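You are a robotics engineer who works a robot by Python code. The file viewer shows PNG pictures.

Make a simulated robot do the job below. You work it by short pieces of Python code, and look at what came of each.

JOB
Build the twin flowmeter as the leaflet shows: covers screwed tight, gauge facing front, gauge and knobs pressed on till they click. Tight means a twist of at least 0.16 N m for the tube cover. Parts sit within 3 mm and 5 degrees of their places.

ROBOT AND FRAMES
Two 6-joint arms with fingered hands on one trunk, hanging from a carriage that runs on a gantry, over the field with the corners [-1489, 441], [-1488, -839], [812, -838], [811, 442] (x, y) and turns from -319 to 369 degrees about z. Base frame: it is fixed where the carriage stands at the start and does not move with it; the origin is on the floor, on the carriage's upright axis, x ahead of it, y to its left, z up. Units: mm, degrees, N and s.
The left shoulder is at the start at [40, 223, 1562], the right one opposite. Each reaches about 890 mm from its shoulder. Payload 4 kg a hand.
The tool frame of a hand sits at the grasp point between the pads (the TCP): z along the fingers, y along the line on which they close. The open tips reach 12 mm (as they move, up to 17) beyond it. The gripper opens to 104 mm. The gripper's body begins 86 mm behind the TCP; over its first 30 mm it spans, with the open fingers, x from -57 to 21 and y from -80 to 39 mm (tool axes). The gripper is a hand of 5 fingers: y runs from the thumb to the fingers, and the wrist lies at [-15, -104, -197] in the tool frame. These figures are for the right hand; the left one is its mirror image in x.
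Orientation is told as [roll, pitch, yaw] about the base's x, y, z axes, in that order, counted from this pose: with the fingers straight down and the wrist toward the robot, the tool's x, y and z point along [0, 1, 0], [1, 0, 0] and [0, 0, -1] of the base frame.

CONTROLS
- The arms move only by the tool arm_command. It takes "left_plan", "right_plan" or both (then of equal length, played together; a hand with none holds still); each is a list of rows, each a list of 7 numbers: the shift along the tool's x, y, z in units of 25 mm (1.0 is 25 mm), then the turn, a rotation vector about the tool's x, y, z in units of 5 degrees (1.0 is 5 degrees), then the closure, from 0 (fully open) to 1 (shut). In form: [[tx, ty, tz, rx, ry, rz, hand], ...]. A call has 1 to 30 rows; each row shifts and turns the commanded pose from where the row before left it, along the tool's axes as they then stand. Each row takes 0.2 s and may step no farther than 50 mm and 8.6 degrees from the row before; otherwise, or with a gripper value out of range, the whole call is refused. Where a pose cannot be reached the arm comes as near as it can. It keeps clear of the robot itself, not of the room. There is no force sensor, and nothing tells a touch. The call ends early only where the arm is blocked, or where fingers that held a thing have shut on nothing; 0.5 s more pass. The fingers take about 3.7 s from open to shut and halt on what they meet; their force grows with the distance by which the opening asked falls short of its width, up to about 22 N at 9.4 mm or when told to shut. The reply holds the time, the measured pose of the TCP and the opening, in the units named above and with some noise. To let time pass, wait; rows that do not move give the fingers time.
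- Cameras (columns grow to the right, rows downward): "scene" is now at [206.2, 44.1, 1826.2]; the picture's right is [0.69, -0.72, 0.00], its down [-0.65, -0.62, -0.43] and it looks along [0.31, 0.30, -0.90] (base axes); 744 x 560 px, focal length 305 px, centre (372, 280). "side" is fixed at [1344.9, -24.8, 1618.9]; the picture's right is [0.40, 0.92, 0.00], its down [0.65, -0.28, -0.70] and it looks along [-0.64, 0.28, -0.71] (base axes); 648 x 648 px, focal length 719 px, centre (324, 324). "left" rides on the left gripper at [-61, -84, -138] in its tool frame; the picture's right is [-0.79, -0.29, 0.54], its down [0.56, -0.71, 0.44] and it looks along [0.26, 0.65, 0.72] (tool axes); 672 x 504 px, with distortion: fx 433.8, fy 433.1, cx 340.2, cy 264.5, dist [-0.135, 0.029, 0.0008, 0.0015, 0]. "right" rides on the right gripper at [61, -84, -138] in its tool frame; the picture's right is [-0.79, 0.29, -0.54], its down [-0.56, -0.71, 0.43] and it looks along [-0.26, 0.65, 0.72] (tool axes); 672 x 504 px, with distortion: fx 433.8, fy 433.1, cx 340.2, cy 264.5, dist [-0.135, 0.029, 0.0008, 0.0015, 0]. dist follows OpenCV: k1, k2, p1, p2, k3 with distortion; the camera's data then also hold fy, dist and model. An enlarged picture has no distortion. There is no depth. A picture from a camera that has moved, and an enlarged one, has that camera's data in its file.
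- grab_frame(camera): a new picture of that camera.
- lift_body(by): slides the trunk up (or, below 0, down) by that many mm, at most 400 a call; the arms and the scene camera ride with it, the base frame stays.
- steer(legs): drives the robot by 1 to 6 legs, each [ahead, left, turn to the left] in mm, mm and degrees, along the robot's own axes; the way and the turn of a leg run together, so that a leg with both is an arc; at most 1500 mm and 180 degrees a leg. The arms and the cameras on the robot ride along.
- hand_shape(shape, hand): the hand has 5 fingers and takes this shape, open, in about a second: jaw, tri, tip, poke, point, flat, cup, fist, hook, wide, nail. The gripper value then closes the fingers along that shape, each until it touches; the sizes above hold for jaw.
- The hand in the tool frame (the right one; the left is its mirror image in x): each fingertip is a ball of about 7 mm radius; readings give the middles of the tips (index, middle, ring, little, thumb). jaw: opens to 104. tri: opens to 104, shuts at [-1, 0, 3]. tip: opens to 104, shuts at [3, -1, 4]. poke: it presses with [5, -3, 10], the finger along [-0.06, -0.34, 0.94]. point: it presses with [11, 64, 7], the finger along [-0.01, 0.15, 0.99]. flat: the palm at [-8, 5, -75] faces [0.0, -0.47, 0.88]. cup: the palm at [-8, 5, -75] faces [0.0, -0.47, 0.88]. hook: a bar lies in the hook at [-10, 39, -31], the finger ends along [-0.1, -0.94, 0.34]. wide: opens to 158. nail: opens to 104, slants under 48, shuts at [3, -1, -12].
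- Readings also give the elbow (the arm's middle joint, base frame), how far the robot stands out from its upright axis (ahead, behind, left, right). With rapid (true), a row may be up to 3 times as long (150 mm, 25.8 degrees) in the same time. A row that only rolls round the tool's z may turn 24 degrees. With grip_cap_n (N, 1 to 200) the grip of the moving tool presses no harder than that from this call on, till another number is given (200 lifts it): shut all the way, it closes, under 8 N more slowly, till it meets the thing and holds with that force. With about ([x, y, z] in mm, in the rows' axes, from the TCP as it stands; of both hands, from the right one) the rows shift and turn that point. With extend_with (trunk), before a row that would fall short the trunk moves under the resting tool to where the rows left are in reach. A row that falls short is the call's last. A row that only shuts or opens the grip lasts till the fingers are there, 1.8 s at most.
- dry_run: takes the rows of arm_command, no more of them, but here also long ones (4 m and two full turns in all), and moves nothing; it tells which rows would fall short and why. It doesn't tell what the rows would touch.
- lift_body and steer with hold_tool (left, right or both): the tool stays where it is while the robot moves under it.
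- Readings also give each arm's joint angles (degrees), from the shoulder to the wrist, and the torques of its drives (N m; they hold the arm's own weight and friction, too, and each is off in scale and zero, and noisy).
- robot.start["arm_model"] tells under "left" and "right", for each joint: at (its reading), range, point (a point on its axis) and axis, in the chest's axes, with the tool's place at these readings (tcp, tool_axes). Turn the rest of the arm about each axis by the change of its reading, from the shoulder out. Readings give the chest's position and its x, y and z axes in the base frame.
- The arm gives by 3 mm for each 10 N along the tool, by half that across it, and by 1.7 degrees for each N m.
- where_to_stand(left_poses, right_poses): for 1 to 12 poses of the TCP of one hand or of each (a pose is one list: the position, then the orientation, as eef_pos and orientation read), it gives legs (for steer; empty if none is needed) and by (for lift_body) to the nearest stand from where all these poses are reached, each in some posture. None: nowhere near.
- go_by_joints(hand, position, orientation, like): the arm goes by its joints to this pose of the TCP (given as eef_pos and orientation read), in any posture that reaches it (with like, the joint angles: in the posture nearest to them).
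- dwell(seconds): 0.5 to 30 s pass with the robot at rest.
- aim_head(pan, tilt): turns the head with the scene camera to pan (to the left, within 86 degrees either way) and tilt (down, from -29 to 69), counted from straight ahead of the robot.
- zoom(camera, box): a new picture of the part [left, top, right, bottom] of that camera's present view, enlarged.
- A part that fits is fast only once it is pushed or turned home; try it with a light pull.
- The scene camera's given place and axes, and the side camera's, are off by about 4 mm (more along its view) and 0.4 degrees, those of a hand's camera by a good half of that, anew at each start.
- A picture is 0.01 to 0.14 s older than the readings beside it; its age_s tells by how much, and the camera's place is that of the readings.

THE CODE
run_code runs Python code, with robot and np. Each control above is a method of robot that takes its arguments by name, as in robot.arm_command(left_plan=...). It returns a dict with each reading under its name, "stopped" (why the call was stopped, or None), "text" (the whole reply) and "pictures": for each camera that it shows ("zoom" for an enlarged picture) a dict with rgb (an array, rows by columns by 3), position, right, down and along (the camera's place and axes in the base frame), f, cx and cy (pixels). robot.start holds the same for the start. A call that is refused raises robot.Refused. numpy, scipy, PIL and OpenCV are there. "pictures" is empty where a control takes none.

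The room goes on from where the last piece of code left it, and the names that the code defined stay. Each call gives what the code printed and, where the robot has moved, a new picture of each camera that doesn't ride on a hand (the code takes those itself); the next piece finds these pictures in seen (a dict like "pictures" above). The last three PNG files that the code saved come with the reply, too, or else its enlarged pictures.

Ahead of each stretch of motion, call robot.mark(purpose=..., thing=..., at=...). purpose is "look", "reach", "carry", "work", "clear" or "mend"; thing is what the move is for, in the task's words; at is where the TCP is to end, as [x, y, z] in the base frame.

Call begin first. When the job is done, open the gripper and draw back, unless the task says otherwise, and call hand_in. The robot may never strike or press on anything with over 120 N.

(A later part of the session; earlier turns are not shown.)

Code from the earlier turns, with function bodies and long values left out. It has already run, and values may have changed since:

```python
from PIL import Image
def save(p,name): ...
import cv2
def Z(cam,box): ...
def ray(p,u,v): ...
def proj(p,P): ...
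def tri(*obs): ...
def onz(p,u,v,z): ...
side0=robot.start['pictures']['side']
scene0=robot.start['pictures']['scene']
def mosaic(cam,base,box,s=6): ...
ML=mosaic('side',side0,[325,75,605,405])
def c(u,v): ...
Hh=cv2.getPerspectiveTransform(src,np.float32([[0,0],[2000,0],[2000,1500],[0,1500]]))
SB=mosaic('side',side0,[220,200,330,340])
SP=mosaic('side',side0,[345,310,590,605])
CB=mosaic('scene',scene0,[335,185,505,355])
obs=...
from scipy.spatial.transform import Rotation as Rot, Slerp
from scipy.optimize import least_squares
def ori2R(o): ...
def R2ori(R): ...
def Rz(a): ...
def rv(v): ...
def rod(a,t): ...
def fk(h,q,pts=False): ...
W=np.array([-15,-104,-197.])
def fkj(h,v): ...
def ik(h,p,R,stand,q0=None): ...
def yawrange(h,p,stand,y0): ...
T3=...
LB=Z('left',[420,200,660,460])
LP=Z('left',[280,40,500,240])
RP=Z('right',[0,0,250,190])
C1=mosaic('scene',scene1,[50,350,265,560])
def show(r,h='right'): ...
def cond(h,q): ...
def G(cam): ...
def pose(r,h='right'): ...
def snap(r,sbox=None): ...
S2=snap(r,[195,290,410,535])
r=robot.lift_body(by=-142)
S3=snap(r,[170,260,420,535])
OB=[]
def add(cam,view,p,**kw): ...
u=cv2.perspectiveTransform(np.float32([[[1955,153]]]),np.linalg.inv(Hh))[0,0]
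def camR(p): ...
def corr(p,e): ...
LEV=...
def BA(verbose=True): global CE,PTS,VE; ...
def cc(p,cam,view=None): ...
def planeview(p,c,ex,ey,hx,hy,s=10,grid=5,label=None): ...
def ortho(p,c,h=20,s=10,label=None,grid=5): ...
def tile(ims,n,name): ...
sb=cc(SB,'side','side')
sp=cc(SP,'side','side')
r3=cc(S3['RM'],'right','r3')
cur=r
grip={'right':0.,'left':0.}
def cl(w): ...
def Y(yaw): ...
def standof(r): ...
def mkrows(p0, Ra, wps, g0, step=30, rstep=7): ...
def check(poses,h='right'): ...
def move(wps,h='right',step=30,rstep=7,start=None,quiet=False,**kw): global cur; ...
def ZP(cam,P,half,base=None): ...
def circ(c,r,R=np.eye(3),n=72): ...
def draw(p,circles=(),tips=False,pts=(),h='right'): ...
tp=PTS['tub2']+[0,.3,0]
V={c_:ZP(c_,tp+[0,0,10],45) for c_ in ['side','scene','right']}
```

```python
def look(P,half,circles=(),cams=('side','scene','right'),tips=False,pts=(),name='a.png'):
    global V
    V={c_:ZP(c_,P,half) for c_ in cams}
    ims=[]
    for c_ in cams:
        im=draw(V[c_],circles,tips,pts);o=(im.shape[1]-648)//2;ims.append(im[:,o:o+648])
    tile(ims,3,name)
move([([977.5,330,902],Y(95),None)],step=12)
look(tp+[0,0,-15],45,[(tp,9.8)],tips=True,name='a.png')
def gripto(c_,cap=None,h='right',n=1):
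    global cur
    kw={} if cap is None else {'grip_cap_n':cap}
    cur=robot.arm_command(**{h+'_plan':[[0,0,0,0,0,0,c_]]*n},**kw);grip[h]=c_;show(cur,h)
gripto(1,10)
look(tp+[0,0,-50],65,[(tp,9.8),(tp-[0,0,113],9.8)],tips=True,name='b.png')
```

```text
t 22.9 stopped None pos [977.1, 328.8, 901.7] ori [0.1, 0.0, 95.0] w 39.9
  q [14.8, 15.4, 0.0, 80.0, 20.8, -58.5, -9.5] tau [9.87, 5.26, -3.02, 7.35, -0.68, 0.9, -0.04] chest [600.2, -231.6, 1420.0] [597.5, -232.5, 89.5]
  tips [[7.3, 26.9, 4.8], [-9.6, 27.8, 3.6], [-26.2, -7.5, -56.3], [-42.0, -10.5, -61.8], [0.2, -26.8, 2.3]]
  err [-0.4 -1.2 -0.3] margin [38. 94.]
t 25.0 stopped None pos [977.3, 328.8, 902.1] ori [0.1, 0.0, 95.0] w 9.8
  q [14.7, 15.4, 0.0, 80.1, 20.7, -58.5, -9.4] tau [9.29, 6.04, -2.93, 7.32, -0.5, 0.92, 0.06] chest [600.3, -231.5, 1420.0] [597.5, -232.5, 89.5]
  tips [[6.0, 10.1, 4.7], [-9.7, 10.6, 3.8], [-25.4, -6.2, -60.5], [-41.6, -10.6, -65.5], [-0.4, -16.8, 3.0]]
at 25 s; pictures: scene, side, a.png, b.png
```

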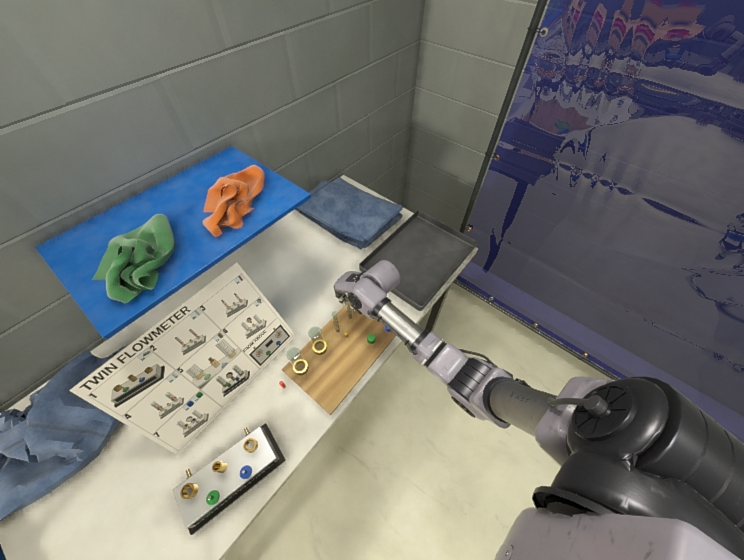

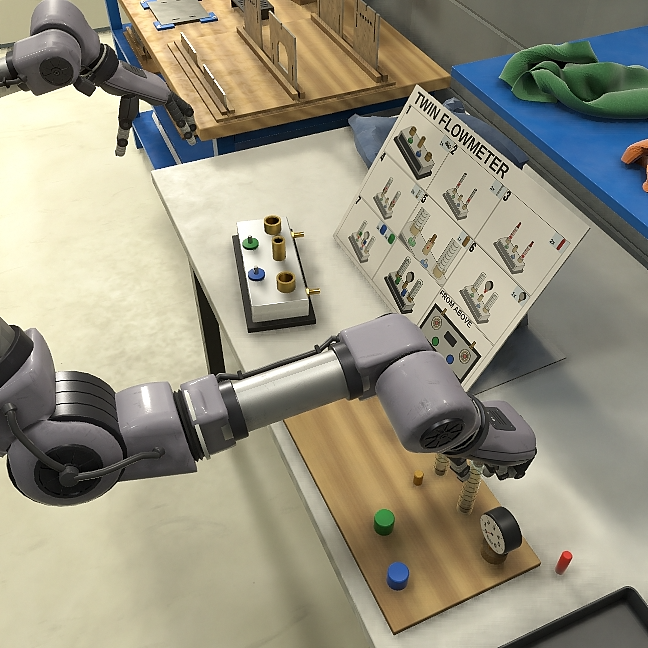

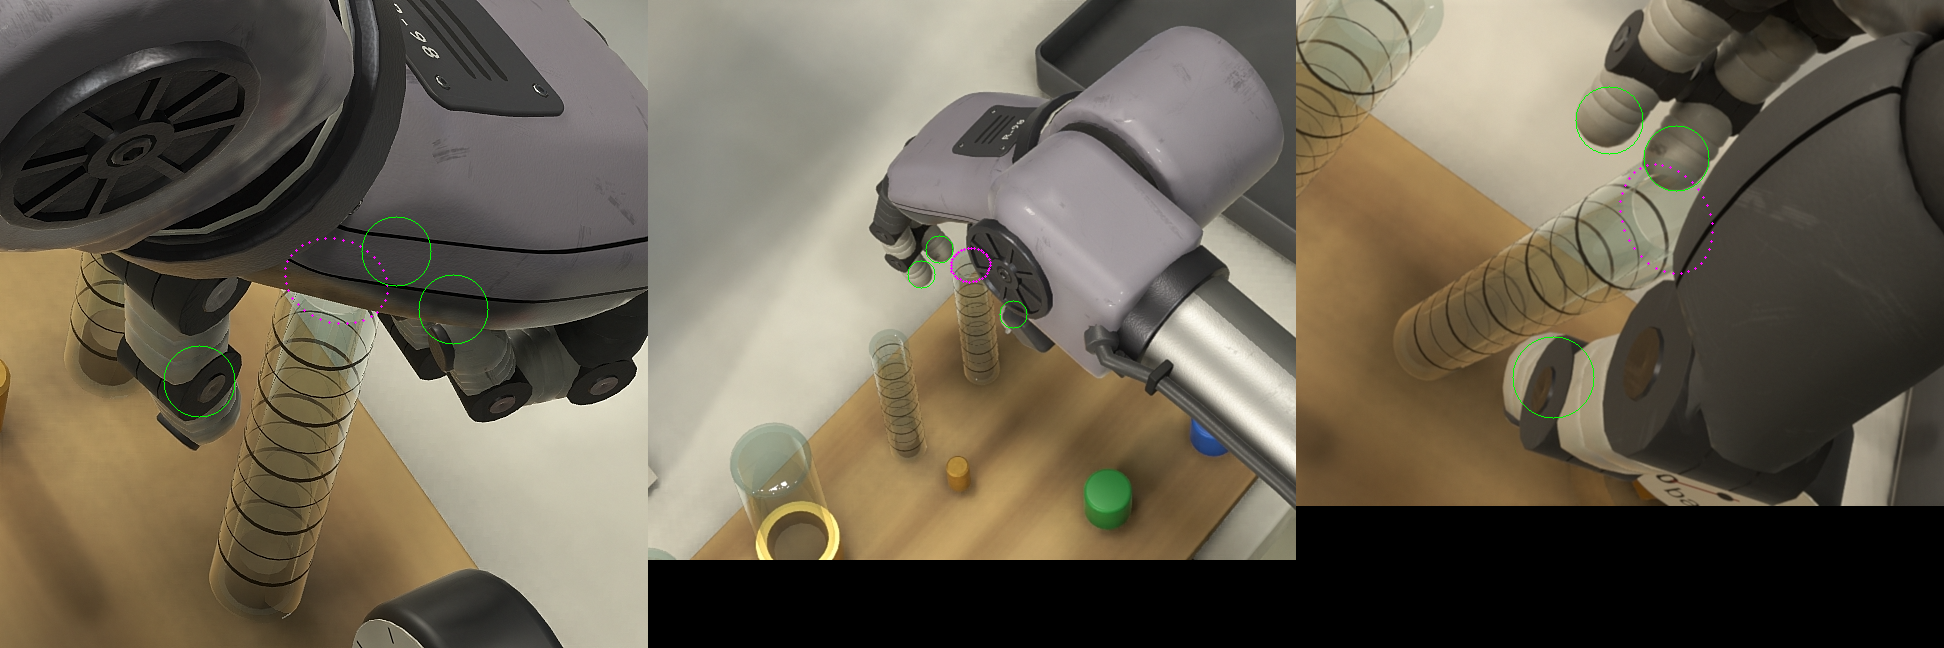

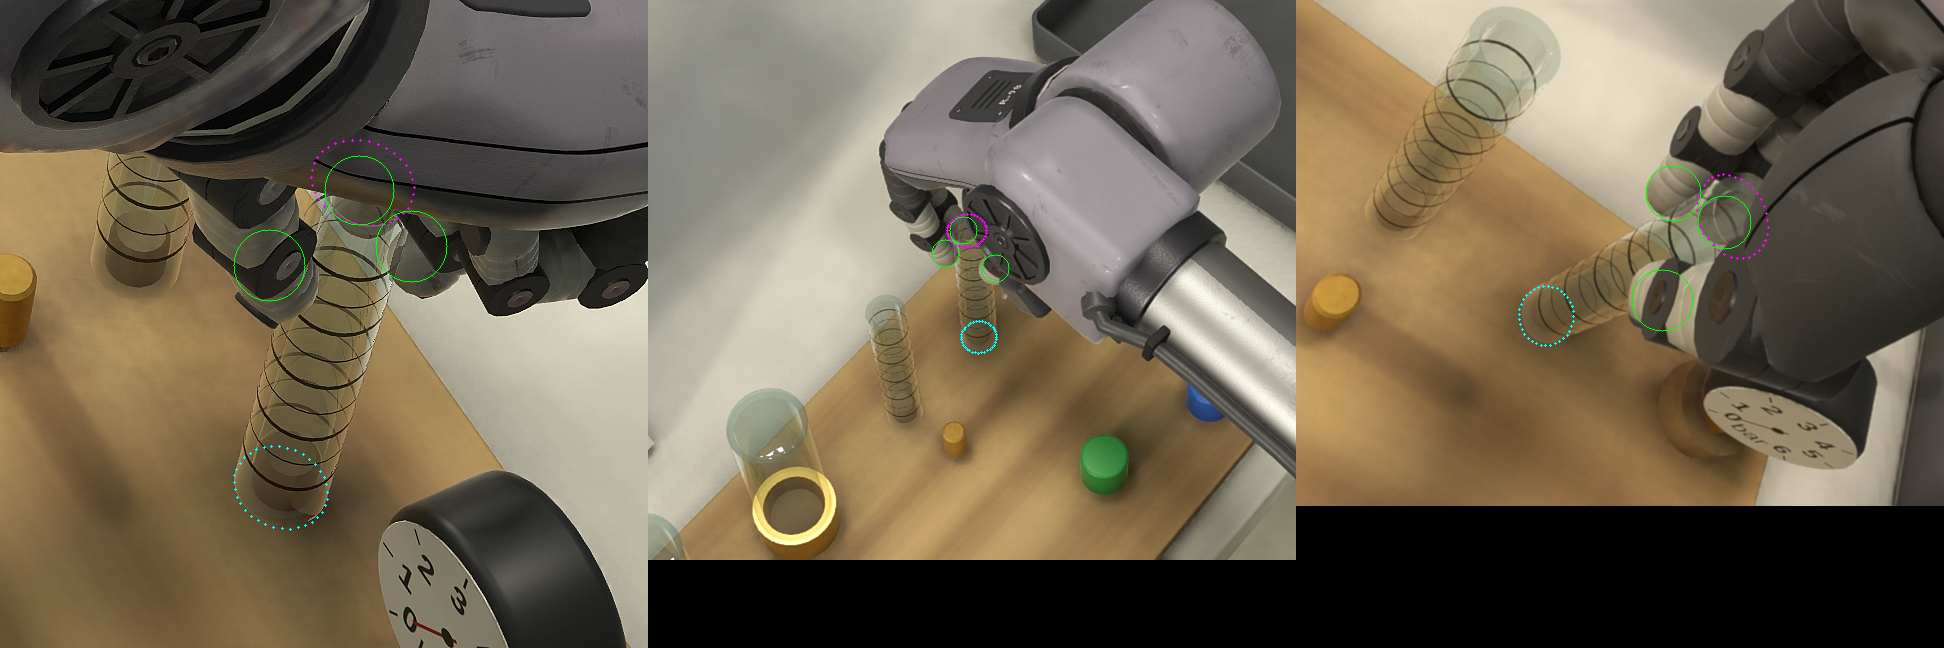

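```python
for n in ['tub1','sR']:
    o=yawrange('right',T3[n][0],(400,-231,90,1420),100);print(n,o,cond('right',o[2]))
robot.mark(purpose='carry',thing='first flow tube',at=[543,260,945])
p0,Ra=pose(cur)
move([(p0+[0,0,24],None,None,8),(p0+[-3,-25,55],None,None),(p0+[-30,-58,78],Y(97),None),([880,260,985],Y(100),None,40),([742,260,985],Y(108),None,40)])
p0,Ra=pose(cur)
def tl(v,h='right'):
    p0,Ra=pose(cur,h);return p0+Ra@np.array(v,float)
look(tl([0,0,45]),65,[(tl([-1.5,0,-15]),9.8),(tl([-1.5,0,98]),9.8)],tips=True)
```

```text
tub1 (-10, 120, array([ 24.,  31.,   0.,  58.,  47., -53., -33.])) 61.44129170455813
sR (100, 200, array([  3., -21.,   0., 102., -12., -69., -15.])) 94.88165975971782
t 27.9 stopped None pos [793.6, 260.8, 984.9] ori [-0.2, -0.1, 105.2] w 12.0
  q [5.9, -11.3, 0.0, 110.0, -0.6, -80.3, -18.2] tau [7.53, -2.18, -2.13, 7.15, -0.31, 0.73, 0.11] chest [600.5, -231.5, 1420.0] [597.6, -232.5, 89.5]
  tips [[6.3, 8.1, 2.8], [-9.5, 11.0, 2.6], [-27.0, -4.3, -66.5], [-42.6, -6.6, -70.9], [-0.4, -16.8, 3.0]]
  err [51.6  0.8 -0.1] margin [ 2. 89.]
at 28 s; pictures: scene, side, a.png
```

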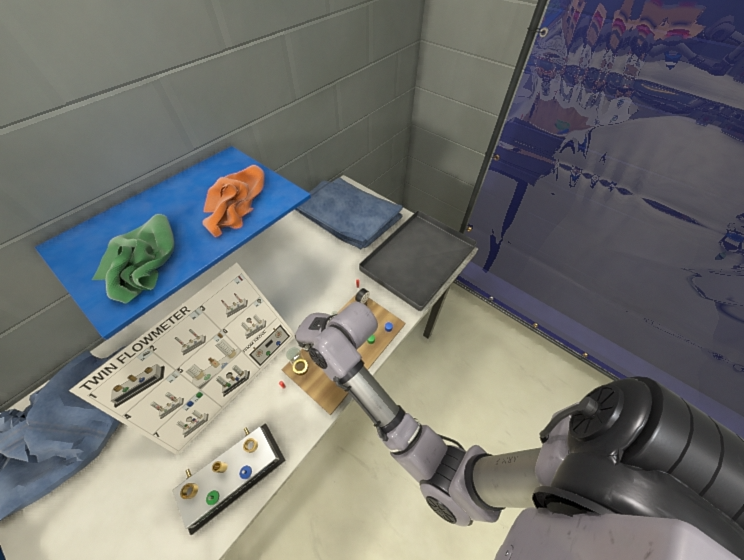

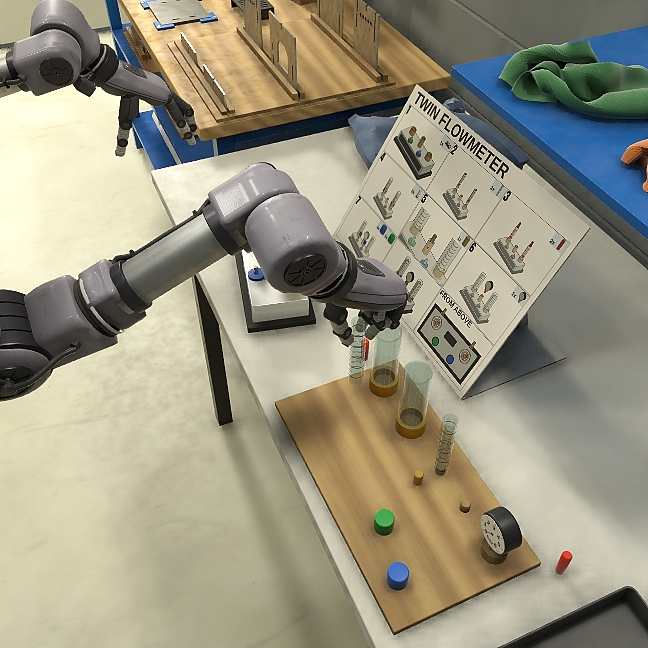

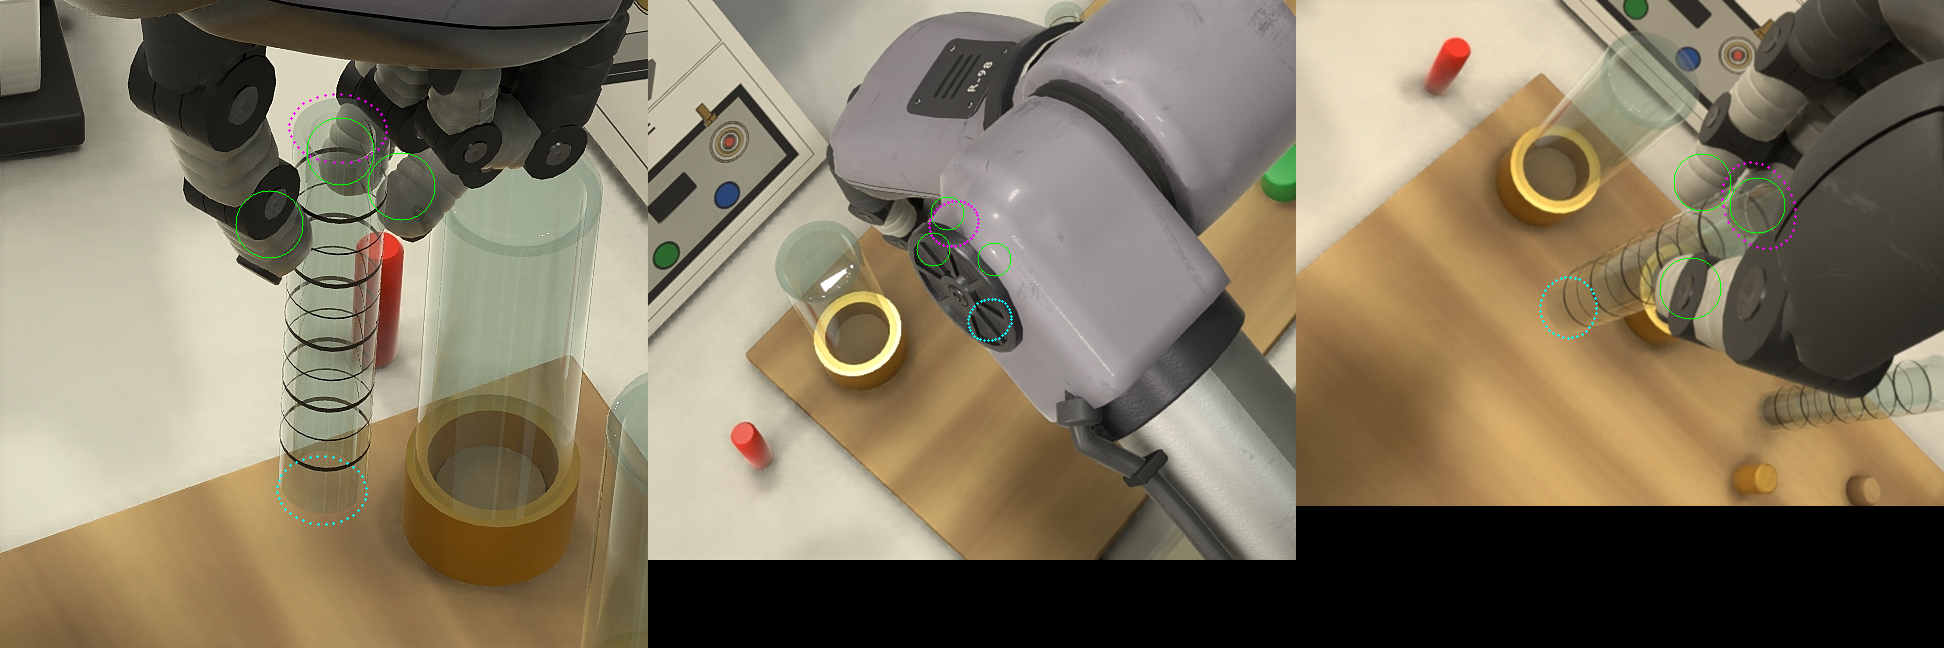

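```python
print(cur['text'])
def dry(wps,h='right',**kw):
    p0,Ra=pose(cur,h);rows,_=mkrows(p0,Ra,wps,grip[h],100,20);t=robot.dry_run(**{h+'_plan':rows},**kw)['text'];return t
print(dry([([742,260,985],Y(108),None)]))
```

```text
clock: 27.9
left_eef_pos: [267.9, 140.8, 985.0]
left_orientation: [0.1, -0.1, 89.7]
left_gripper_width: 103.2
left_shape: jaw
left_fingertips: [[-11.3, 58.0, 2.9], [10.2, 58.9, 3.7], [30.7, 59.4, 0.0], [55.6, 55.4, -18.2], [0.0, -59.6, 1.8]]
left_joint angles: [-21.2, 23.4, 0.0, 130.0, 12.8, -70.0, 15.8]
left_joint torques: [3.14, 6.76, -0.26, 6.66, -0.92, 0.94, 0.08]
left_elbow: [241.1, -276.5, 1114.1]
right_eef_pos: [793.6, 260.8, 984.9]
right_orientation: [-0.2, -0.1, 105.2]
right_gripper_width: 12.0
right_shape: tri
right_fingertips: [[6.3, 8.1, 2.8], [-9.5, 11.0, 2.6], [-27.0, -4.3, -66.5], [-42.6, -6.6, -70.9], [-0.4, -16.8, 3.0]]
right_joint angles: [5.9, -11.3, 0.0, 110.0, -0.6, -80.3, -18.2]
right_joint torques: [7.53, -2.18, -2.13, 7.15, -0.31, 0.73, 0.11]
right_elbow: [755.5, -130.7, 1086.3]
right hand out of reach, approached as far as the arm can: row 12 (row 12: the arm would meet the robot's body; short by 18.0 mm and 1.0 degrees)
right joints allow a turn about the tool's z of: [0.0, -80.0]
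trunk travel left (down, up): [-593.0, 207.0]
robot x, y, heading: [597.6, -232.5, 89.5]
stands out: [548.0, 114.0, 429.0, 288.0]
chest position: [600.5, -231.5, 1420.0]
chest axes: [[0.0071, 1.0, 0.0], [-1.0, 0.0071, -0.0002], [-0.0002, 0.0, 1.0]]
head pan, tilt: [-50.1, 55.0]
right hand would fall short: row 1 (row 1: the arm would meet the robot's body; short by 51.0 mm and 2.0 degrees; another posture of the arm reaches the last pose; with extend_with the robot looks for a place from which the rows are in reach)
right fingertips at the last pose, as now bent (base frame): [[735.0, 267.0, 981.0], [749.0, 274.0, 981.0], [770.0, 265.0, 1050.0], [786.0, 267.0, 1055.0], [748.0, 244.0, 981.0]]
at 28 s; pictures: scene, side
```

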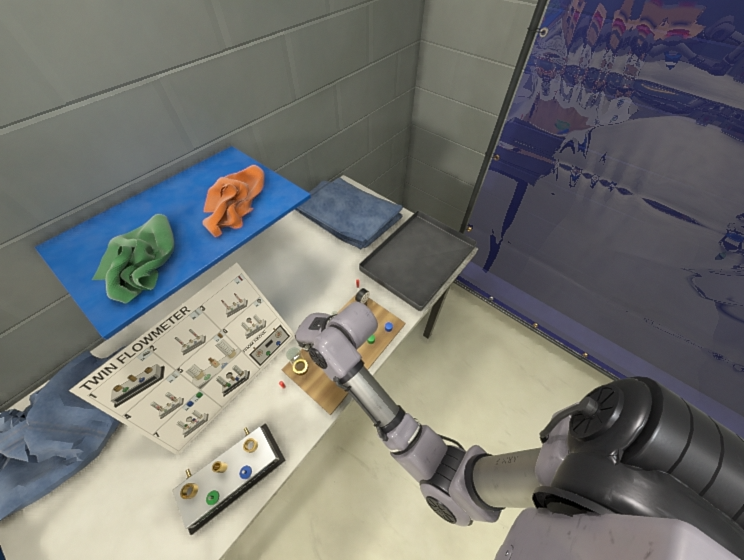

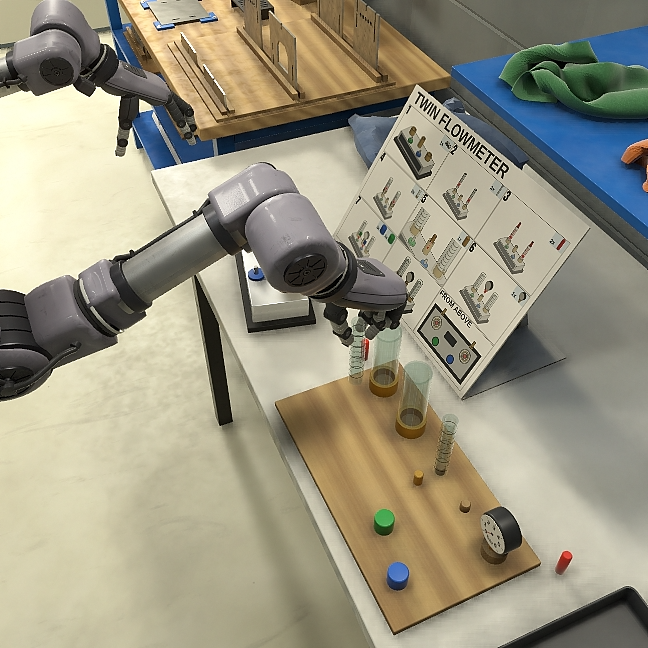

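```python
bench,_=tri((side0,198,130),(scene0,274,413));print('bench corner',bench,_,onz(side0,125,10,bench[2]))
assert bench[2]<930
def steer_to(x,y=None,**kw):
    global cur
    s=standof(cur);d=Rz(-s[2])@np.array([x-s[0],0 if y is None else y-s[1],0])
    cur=robot.steer(legs=[[float(d[0]),float(d[1]),0]],**kw);show(cur)
def move(wps,h='right',step=30,rstep=7,start=None,quiet=False,**kw):
    global cur
    p0,Ra=pose(cur,h) if start is None else start
    rows,poses=mkrows(p0,Ra,wps,grip[h],step,rstep);mm=check(poses,h)
    for i in range(0,len(rows),30):
        t=robot.dry_run(**{h+'_plan':rows[i:i+30]})['text'];assert 'short' not in t,t
        cur=robot.arm_command(**{h+'_plan':rows[i:i+30]},**kw)
        if cur['stopped'] or 'out of reach' in cur['text']:print(cur['text']);raise RuntimeError('stopped')
    grip[h]=rows[-1][6]
    if not quiet:show(cur,h);print('  err',pose(cur,h)[0]-poses[-1][0],'margin',np.round(mm))
    return cur
steer_to(600.5-251.5)
sR=PTS['sockR'];sL=PTS['sockL'];sM=PTS['sockM']
look(sR+[0,0,30],50,[(sR,14.8),(tl([-1.5,0,98]),9.8),(sM,11),(PTS['stemB'],2.75)])
```

```text
bench corner [ 30.3 269.1 844.7] [6.6, 6.6] [-629.1  257.4  844.7]
t 30.9 stopped stopped in leg 1: the held thing left the tool; the commanded pose is now the measured one pos [549.2, 261.8, 985.9] ori [-0.2, -0.2, 105.1] w 0.1
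  q [5.9, -11.2, 0.0, 110.1, -0.5, -80.3, -18.2] tau [7.66, -2.7, -2.65, 7.4, -0.4, 0.78, 0.01] chest [355.2, -231.7, 1418.6] [356.2, -232.3, 89.5]
  tips [[5.9, 4.3, 3.6], [-9.9, 0.6, 3.0], [-27.2, -5.9, -64.2], [-42.4, -8.4, -67.8], [-1.1, -5.0, 1.9]]
at 31 s; pictures: scene, side, a.png
```

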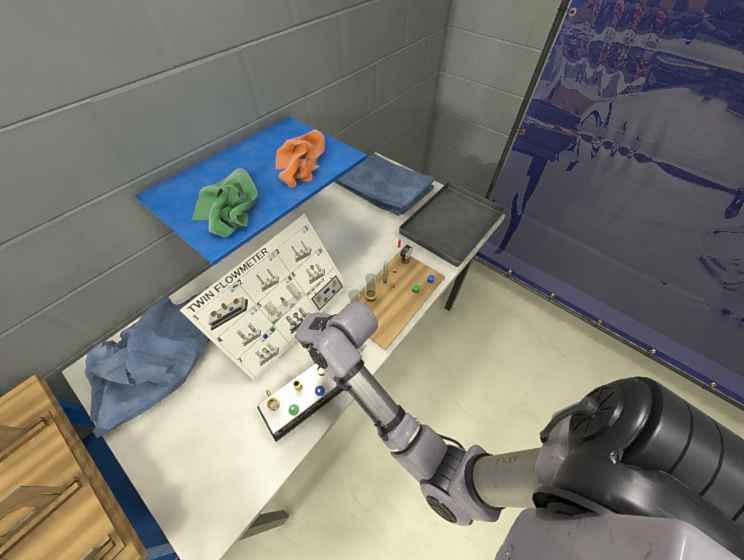

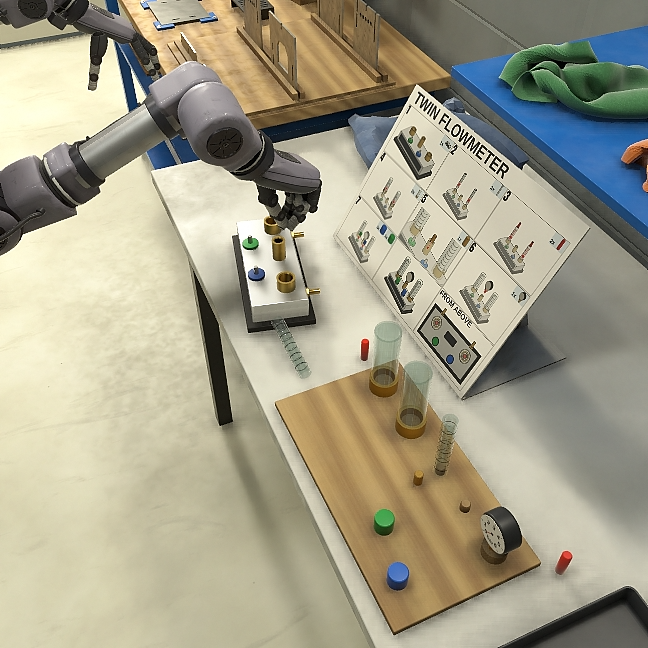

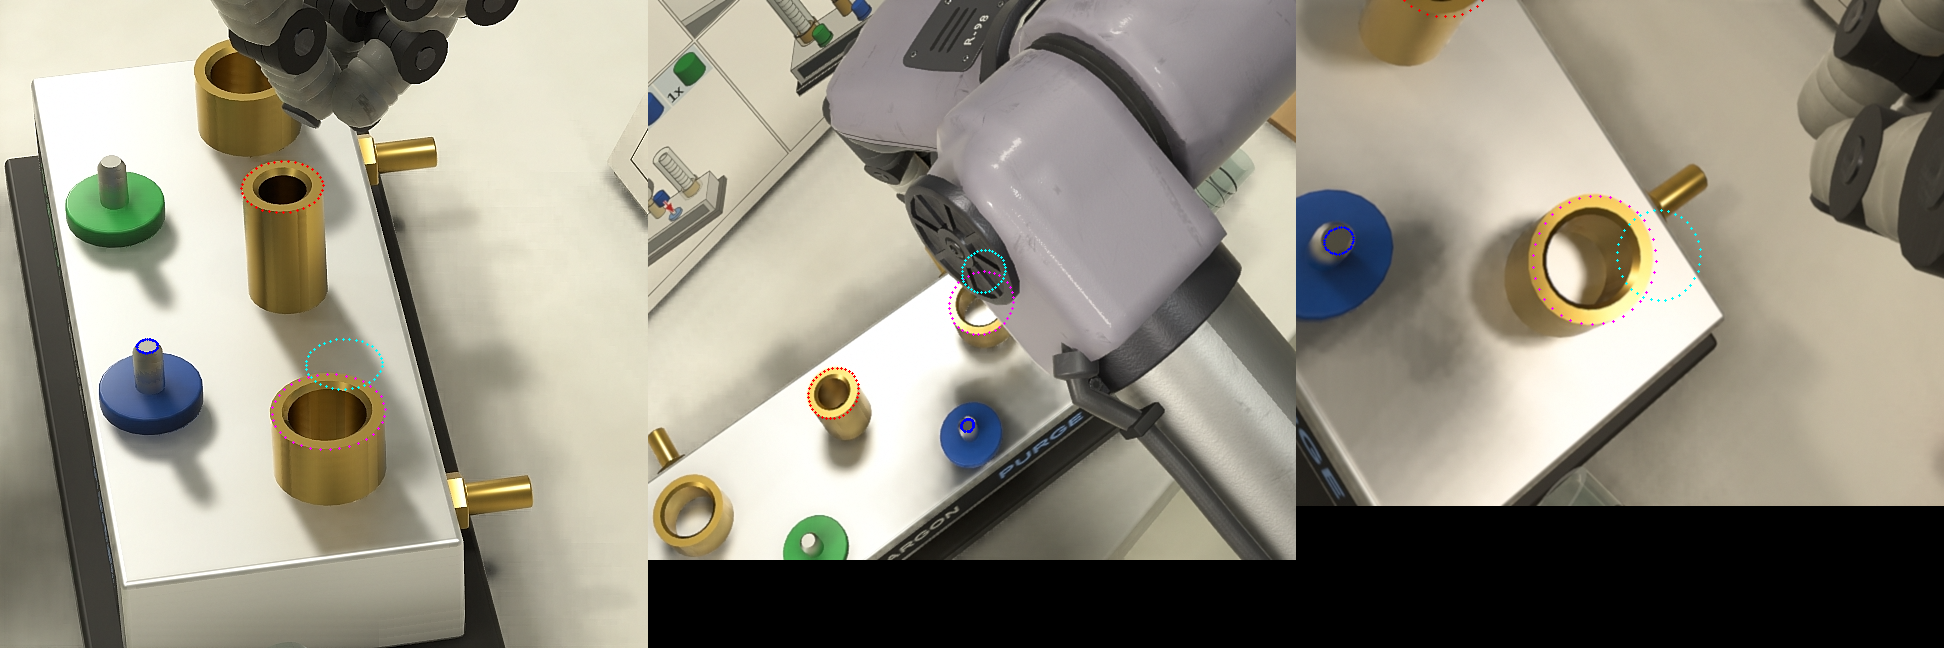

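```python
Pt=onz(cc(side0,'side','side'),291,348,806);print(Pt)
look(Pt,85,[])
save(V['side'],'b.png');save(V['right'],'c.png');print(cur['text'])
```

```text
[634.2 230.7 806. ]
clock: 30.9
left_eef_pos: [23.1, 140.2, 984.3]
left_orientation: [0.1, -0.1, 89.6]
left_gripper_width: 103.2
left_shape: jaw
left_fingertips: [[-11.3, 58.0, 2.9], [10.2, 58.9, 3.7], [30.7, 59.4, 0.0], [55.6, 55.4, -18.2], [0.0, -59.6, 1.8]]
left_joint angles: [-21.2, 23.5, 0.0, 130.0, 12.9, -70.0, 15.8]
left_joint torques: [3.67, 6.42, -0.28, 6.65, -0.95, 0.87, 0.05]
left_elbow: [-5.7, -275.3, 1118.7]
right_eef_pos: [549.2, 261.8, 985.9]
right_orientation: [-0.2, -0.2, 105.1]
right_gripper_width: 0.1
right_shape: tri
right_fingertips: [[5.9, 4.3, 3.6], [-9.9, 0.6, 3.0], [-27.2, -5.9, -64.2], [-42.4, -8.4, -67.8], [-1.1, -5.0, 1.9]]
right_joint angles: [5.9, -11.2, 0.0, 110.1, -0.5, -80.3, -18.2]
right_joint torques: [7.66, -2.7, -2.65, 7.4, -0.4, 0.78, 0.01]
right_elbow: [513.4, -128.7, 1088.2]
trunk travel left (down, up): [-593.0, 207.0]
robot x, y, heading: [356.2, -232.3, 89.5]
stands out: [541.0, 114.0, 429.0, 288.0]
chest position: [355.2, -231.7, 1418.6]
chest axes: [[0.0086, 1.0, 0.0], [-1.0, 0.0086, 0.0], [0.0, 0.0, 1.0]]
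head pan, tilt: [-50.1, 55.0]
stopped in leg 1: the held thing left the tool; the commanded pose is now the measured one
at 31 s; pictures: a.png, b.png, c.png
```

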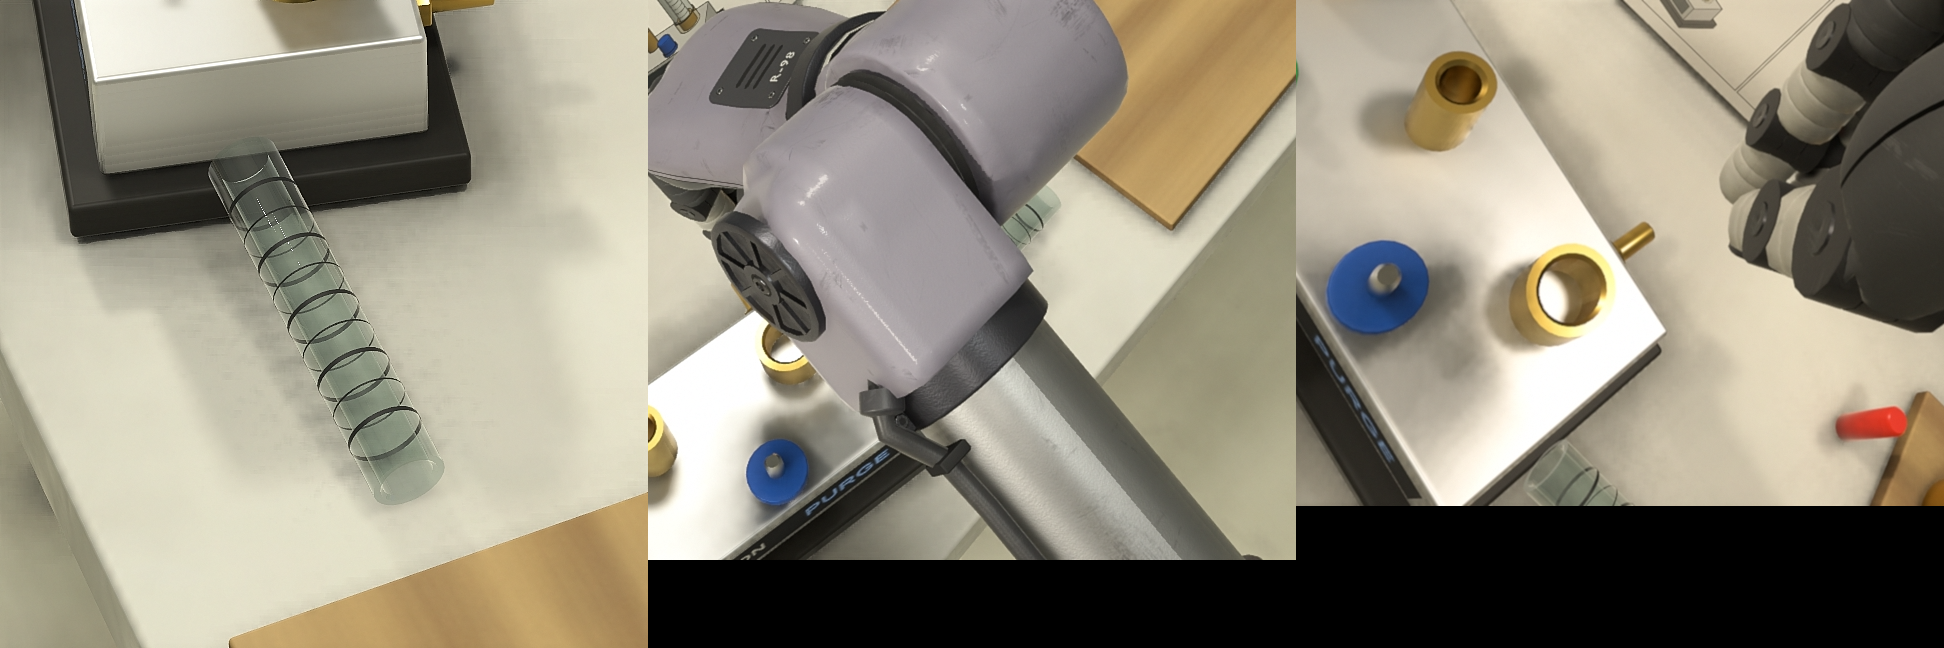

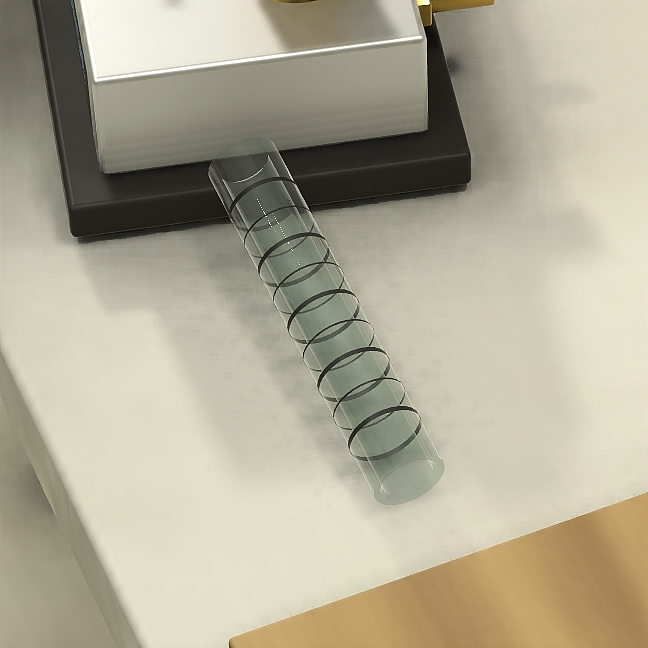

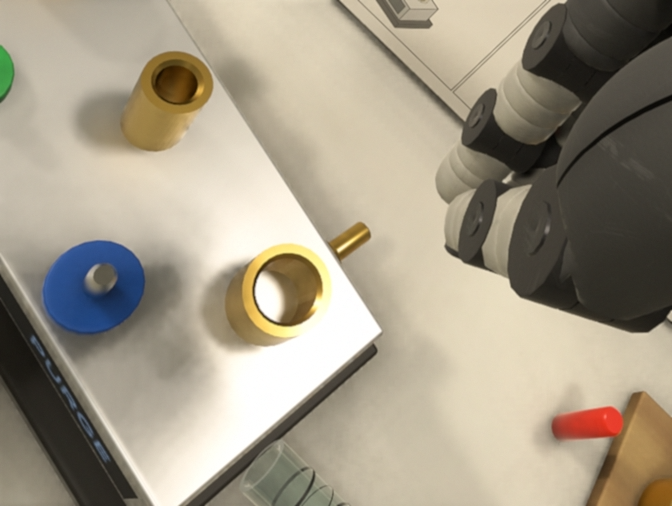

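```python
V4=dict(V)
add('right','r4',V4['right']['raw'],sockM=(178,81),sockR=(287,289),stemB=(102.5,277),fl1=(609,421),bodyBR=(382,333))
BA(False)
sv=cc(V4['side']['raw'],'side','side');rv4=cc(V4['right']['raw'],'right','r4')
A_,_=tri((sv,242,160),(rv4,264,466));print(A_,_)
B_=onz(sv,408,481,PTS['fl1'][2]-40+9.8);print(B_,np.linalg.norm(A_-B_))
ax=(A_-B_)/np.linalg.norm(A_-B_)
def axisview(p,c,ax,hl,hw,s=8,label=None):
    d=np.array(c)-p['position'];ex=np.cross(d,ax);ex/=np.linalg.norm(ex)
    return planeview(p,c,ex,ax,hw,hl,s,5,label)
sp=cc(SP,'side','side')
tile([axisview(sv,(A_+B_)/2,ax,75,20,6),axisview(sp,PTS['tub2']-[0,0,56.5],[0,0,1],75,20,6),axisview(sp,PTS['tub1']-[0,0,56.5],[0,0,1],75,20,6)],3,'a.png')
def SideR(az):  # tool x up, tool z horizontal at azimuth az
    z=np.array([np.cos(np.radians(az)),np.sin(np.radians(az)),0]);x=np.array([0,0,1.]);return np.array([x,np.cross(z,x),z]).T
for az in (90,110,130,150,170,180):
    q,e,m=ik('right',[543,260,925],SideR(az),standof(cur),[10,10,0,90,-60,-40,0]);print(az,q,round(e,1),round(m),round(cond('right',q)),np.array([543,260,925])+SideR(az)@W)
```

```text
rms 0.8289769331876813 [('s1', 'sockR', array([ 4.3, -0.1]))]
side [ 0.46 -0.13  0.49  0.2   0.1   0.05] [1.58 1.79 1.9  0.11 0.11 0.11]
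scene [  0.58  -0.69 -10.51  -0.07   0.13  -0.32] [1.02 1.46 1.72 0.08 0.07 0.08]
left [ 0.86  1.13  6.69 -0.16 -0.14 -0.05] [1.29 1.23 1.52 0.12 0.13 0.14]
right [ 2.63  0.89 -1.81 -0.   -0.04  0.01] [1.16 1.07 1.39 0.1  0.1  0.08]
[583.9 228.  821.1] [0.4, 0.4]
[692.8 230.3 804.6] 110.16691880959546
90 [  -7.05  -10.07    0.     60.21 -135.1   -53.65  172.  ] 196.4 0 72 [439.  63. 910.]
110 [ -12.36    1.36    0.     72.43 -148.45  -33.53  172.  ] 256.9 0 68 [512.65  39.31 910.  ]
130 [-9.75 -6.52  0.   72.12 -9.96 27.53 92.39] 0.0 16 67 [589.96  42.24 910.  ]
150 [ -5.78  14.99   0.    77.12 137.26 -32.16 -35.96] 0.0 27 41 [661.61  71.43 910.  ]
170 [  4.63  18.13   0.    65.05 123.72 -53.94 -23.83] 0.0 40 52 [718.95 123.37 910.  ]
180 [ 12.59  18.41   0.    54.25 119.   -66.75 -23.37] 0.0 41 46 [740. 156. 910.]
at 31 s; pictures: a.png
```

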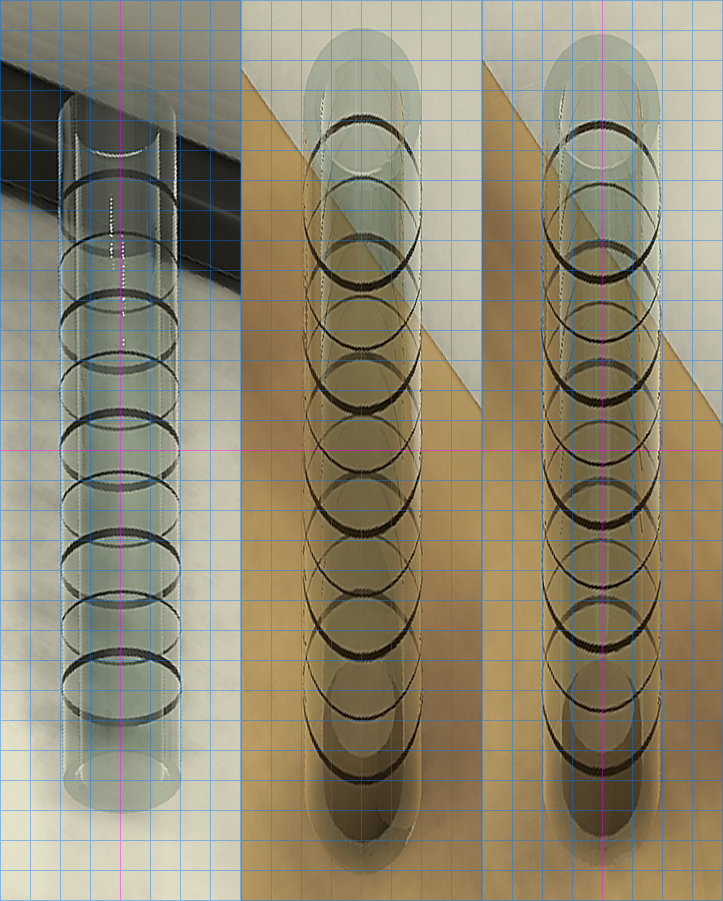

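```python
ax=(A_-B_)/np.linalg.norm(A_-B_);zt=np.array([0,0,-1.]);zt=zt-ax*(zt@ax);zt/=np.linalg.norm(zt);Rg=np.array([ax,np.cross(zt,ax),zt]).T
gp=A_-33*ax;print(gp,R2ori(Rg))
robot.mark(purpose='mend',thing='fallen flow tube',at=gp.round().tolist())
move([([595,238,915],Rg,cl(38),14),(gp-32*zt,Rg,None,14)])
look(tl([0,0,10]),45,[],tips=True)
V5=dict(V);r5=cur
F5={c_:ZP(c_,tl([0,0,4]),32) for c_ in ['side','right']}
tile([draw(F5[c_],tips=False) for c_ in F5],2,'b.png')
```

```text
[616.52 228.69 816.16] [ 8.61  0.   91.21]
t 34.0 stopped None pos [621.0, 227.7, 847.1] ori [9.0, 0.2, 91.5] w 38.3
  q [-3.5, 4.4, 0.0, 94.5, 14.3, -54.4, -1.7] tau [5.81, 1.7, -2.16, 7.88, -0.57, 0.9, 0.01] chest [355.2, -231.6, 1418.7] [356.2, -232.3, 89.5]
  tips [[7.6, 26.0, 3.6], [-10.0, 26.0, 3.4], [-26.6, -6.7, -55.9], [-42.0, -10.0, -62.1], [-0.1, -26.4, 3.7]]
  err [-0.31 -1.09 -0.7 ] margin [13. 92.]
at 34 s; pictures: scene, side, a.png, b.png
```

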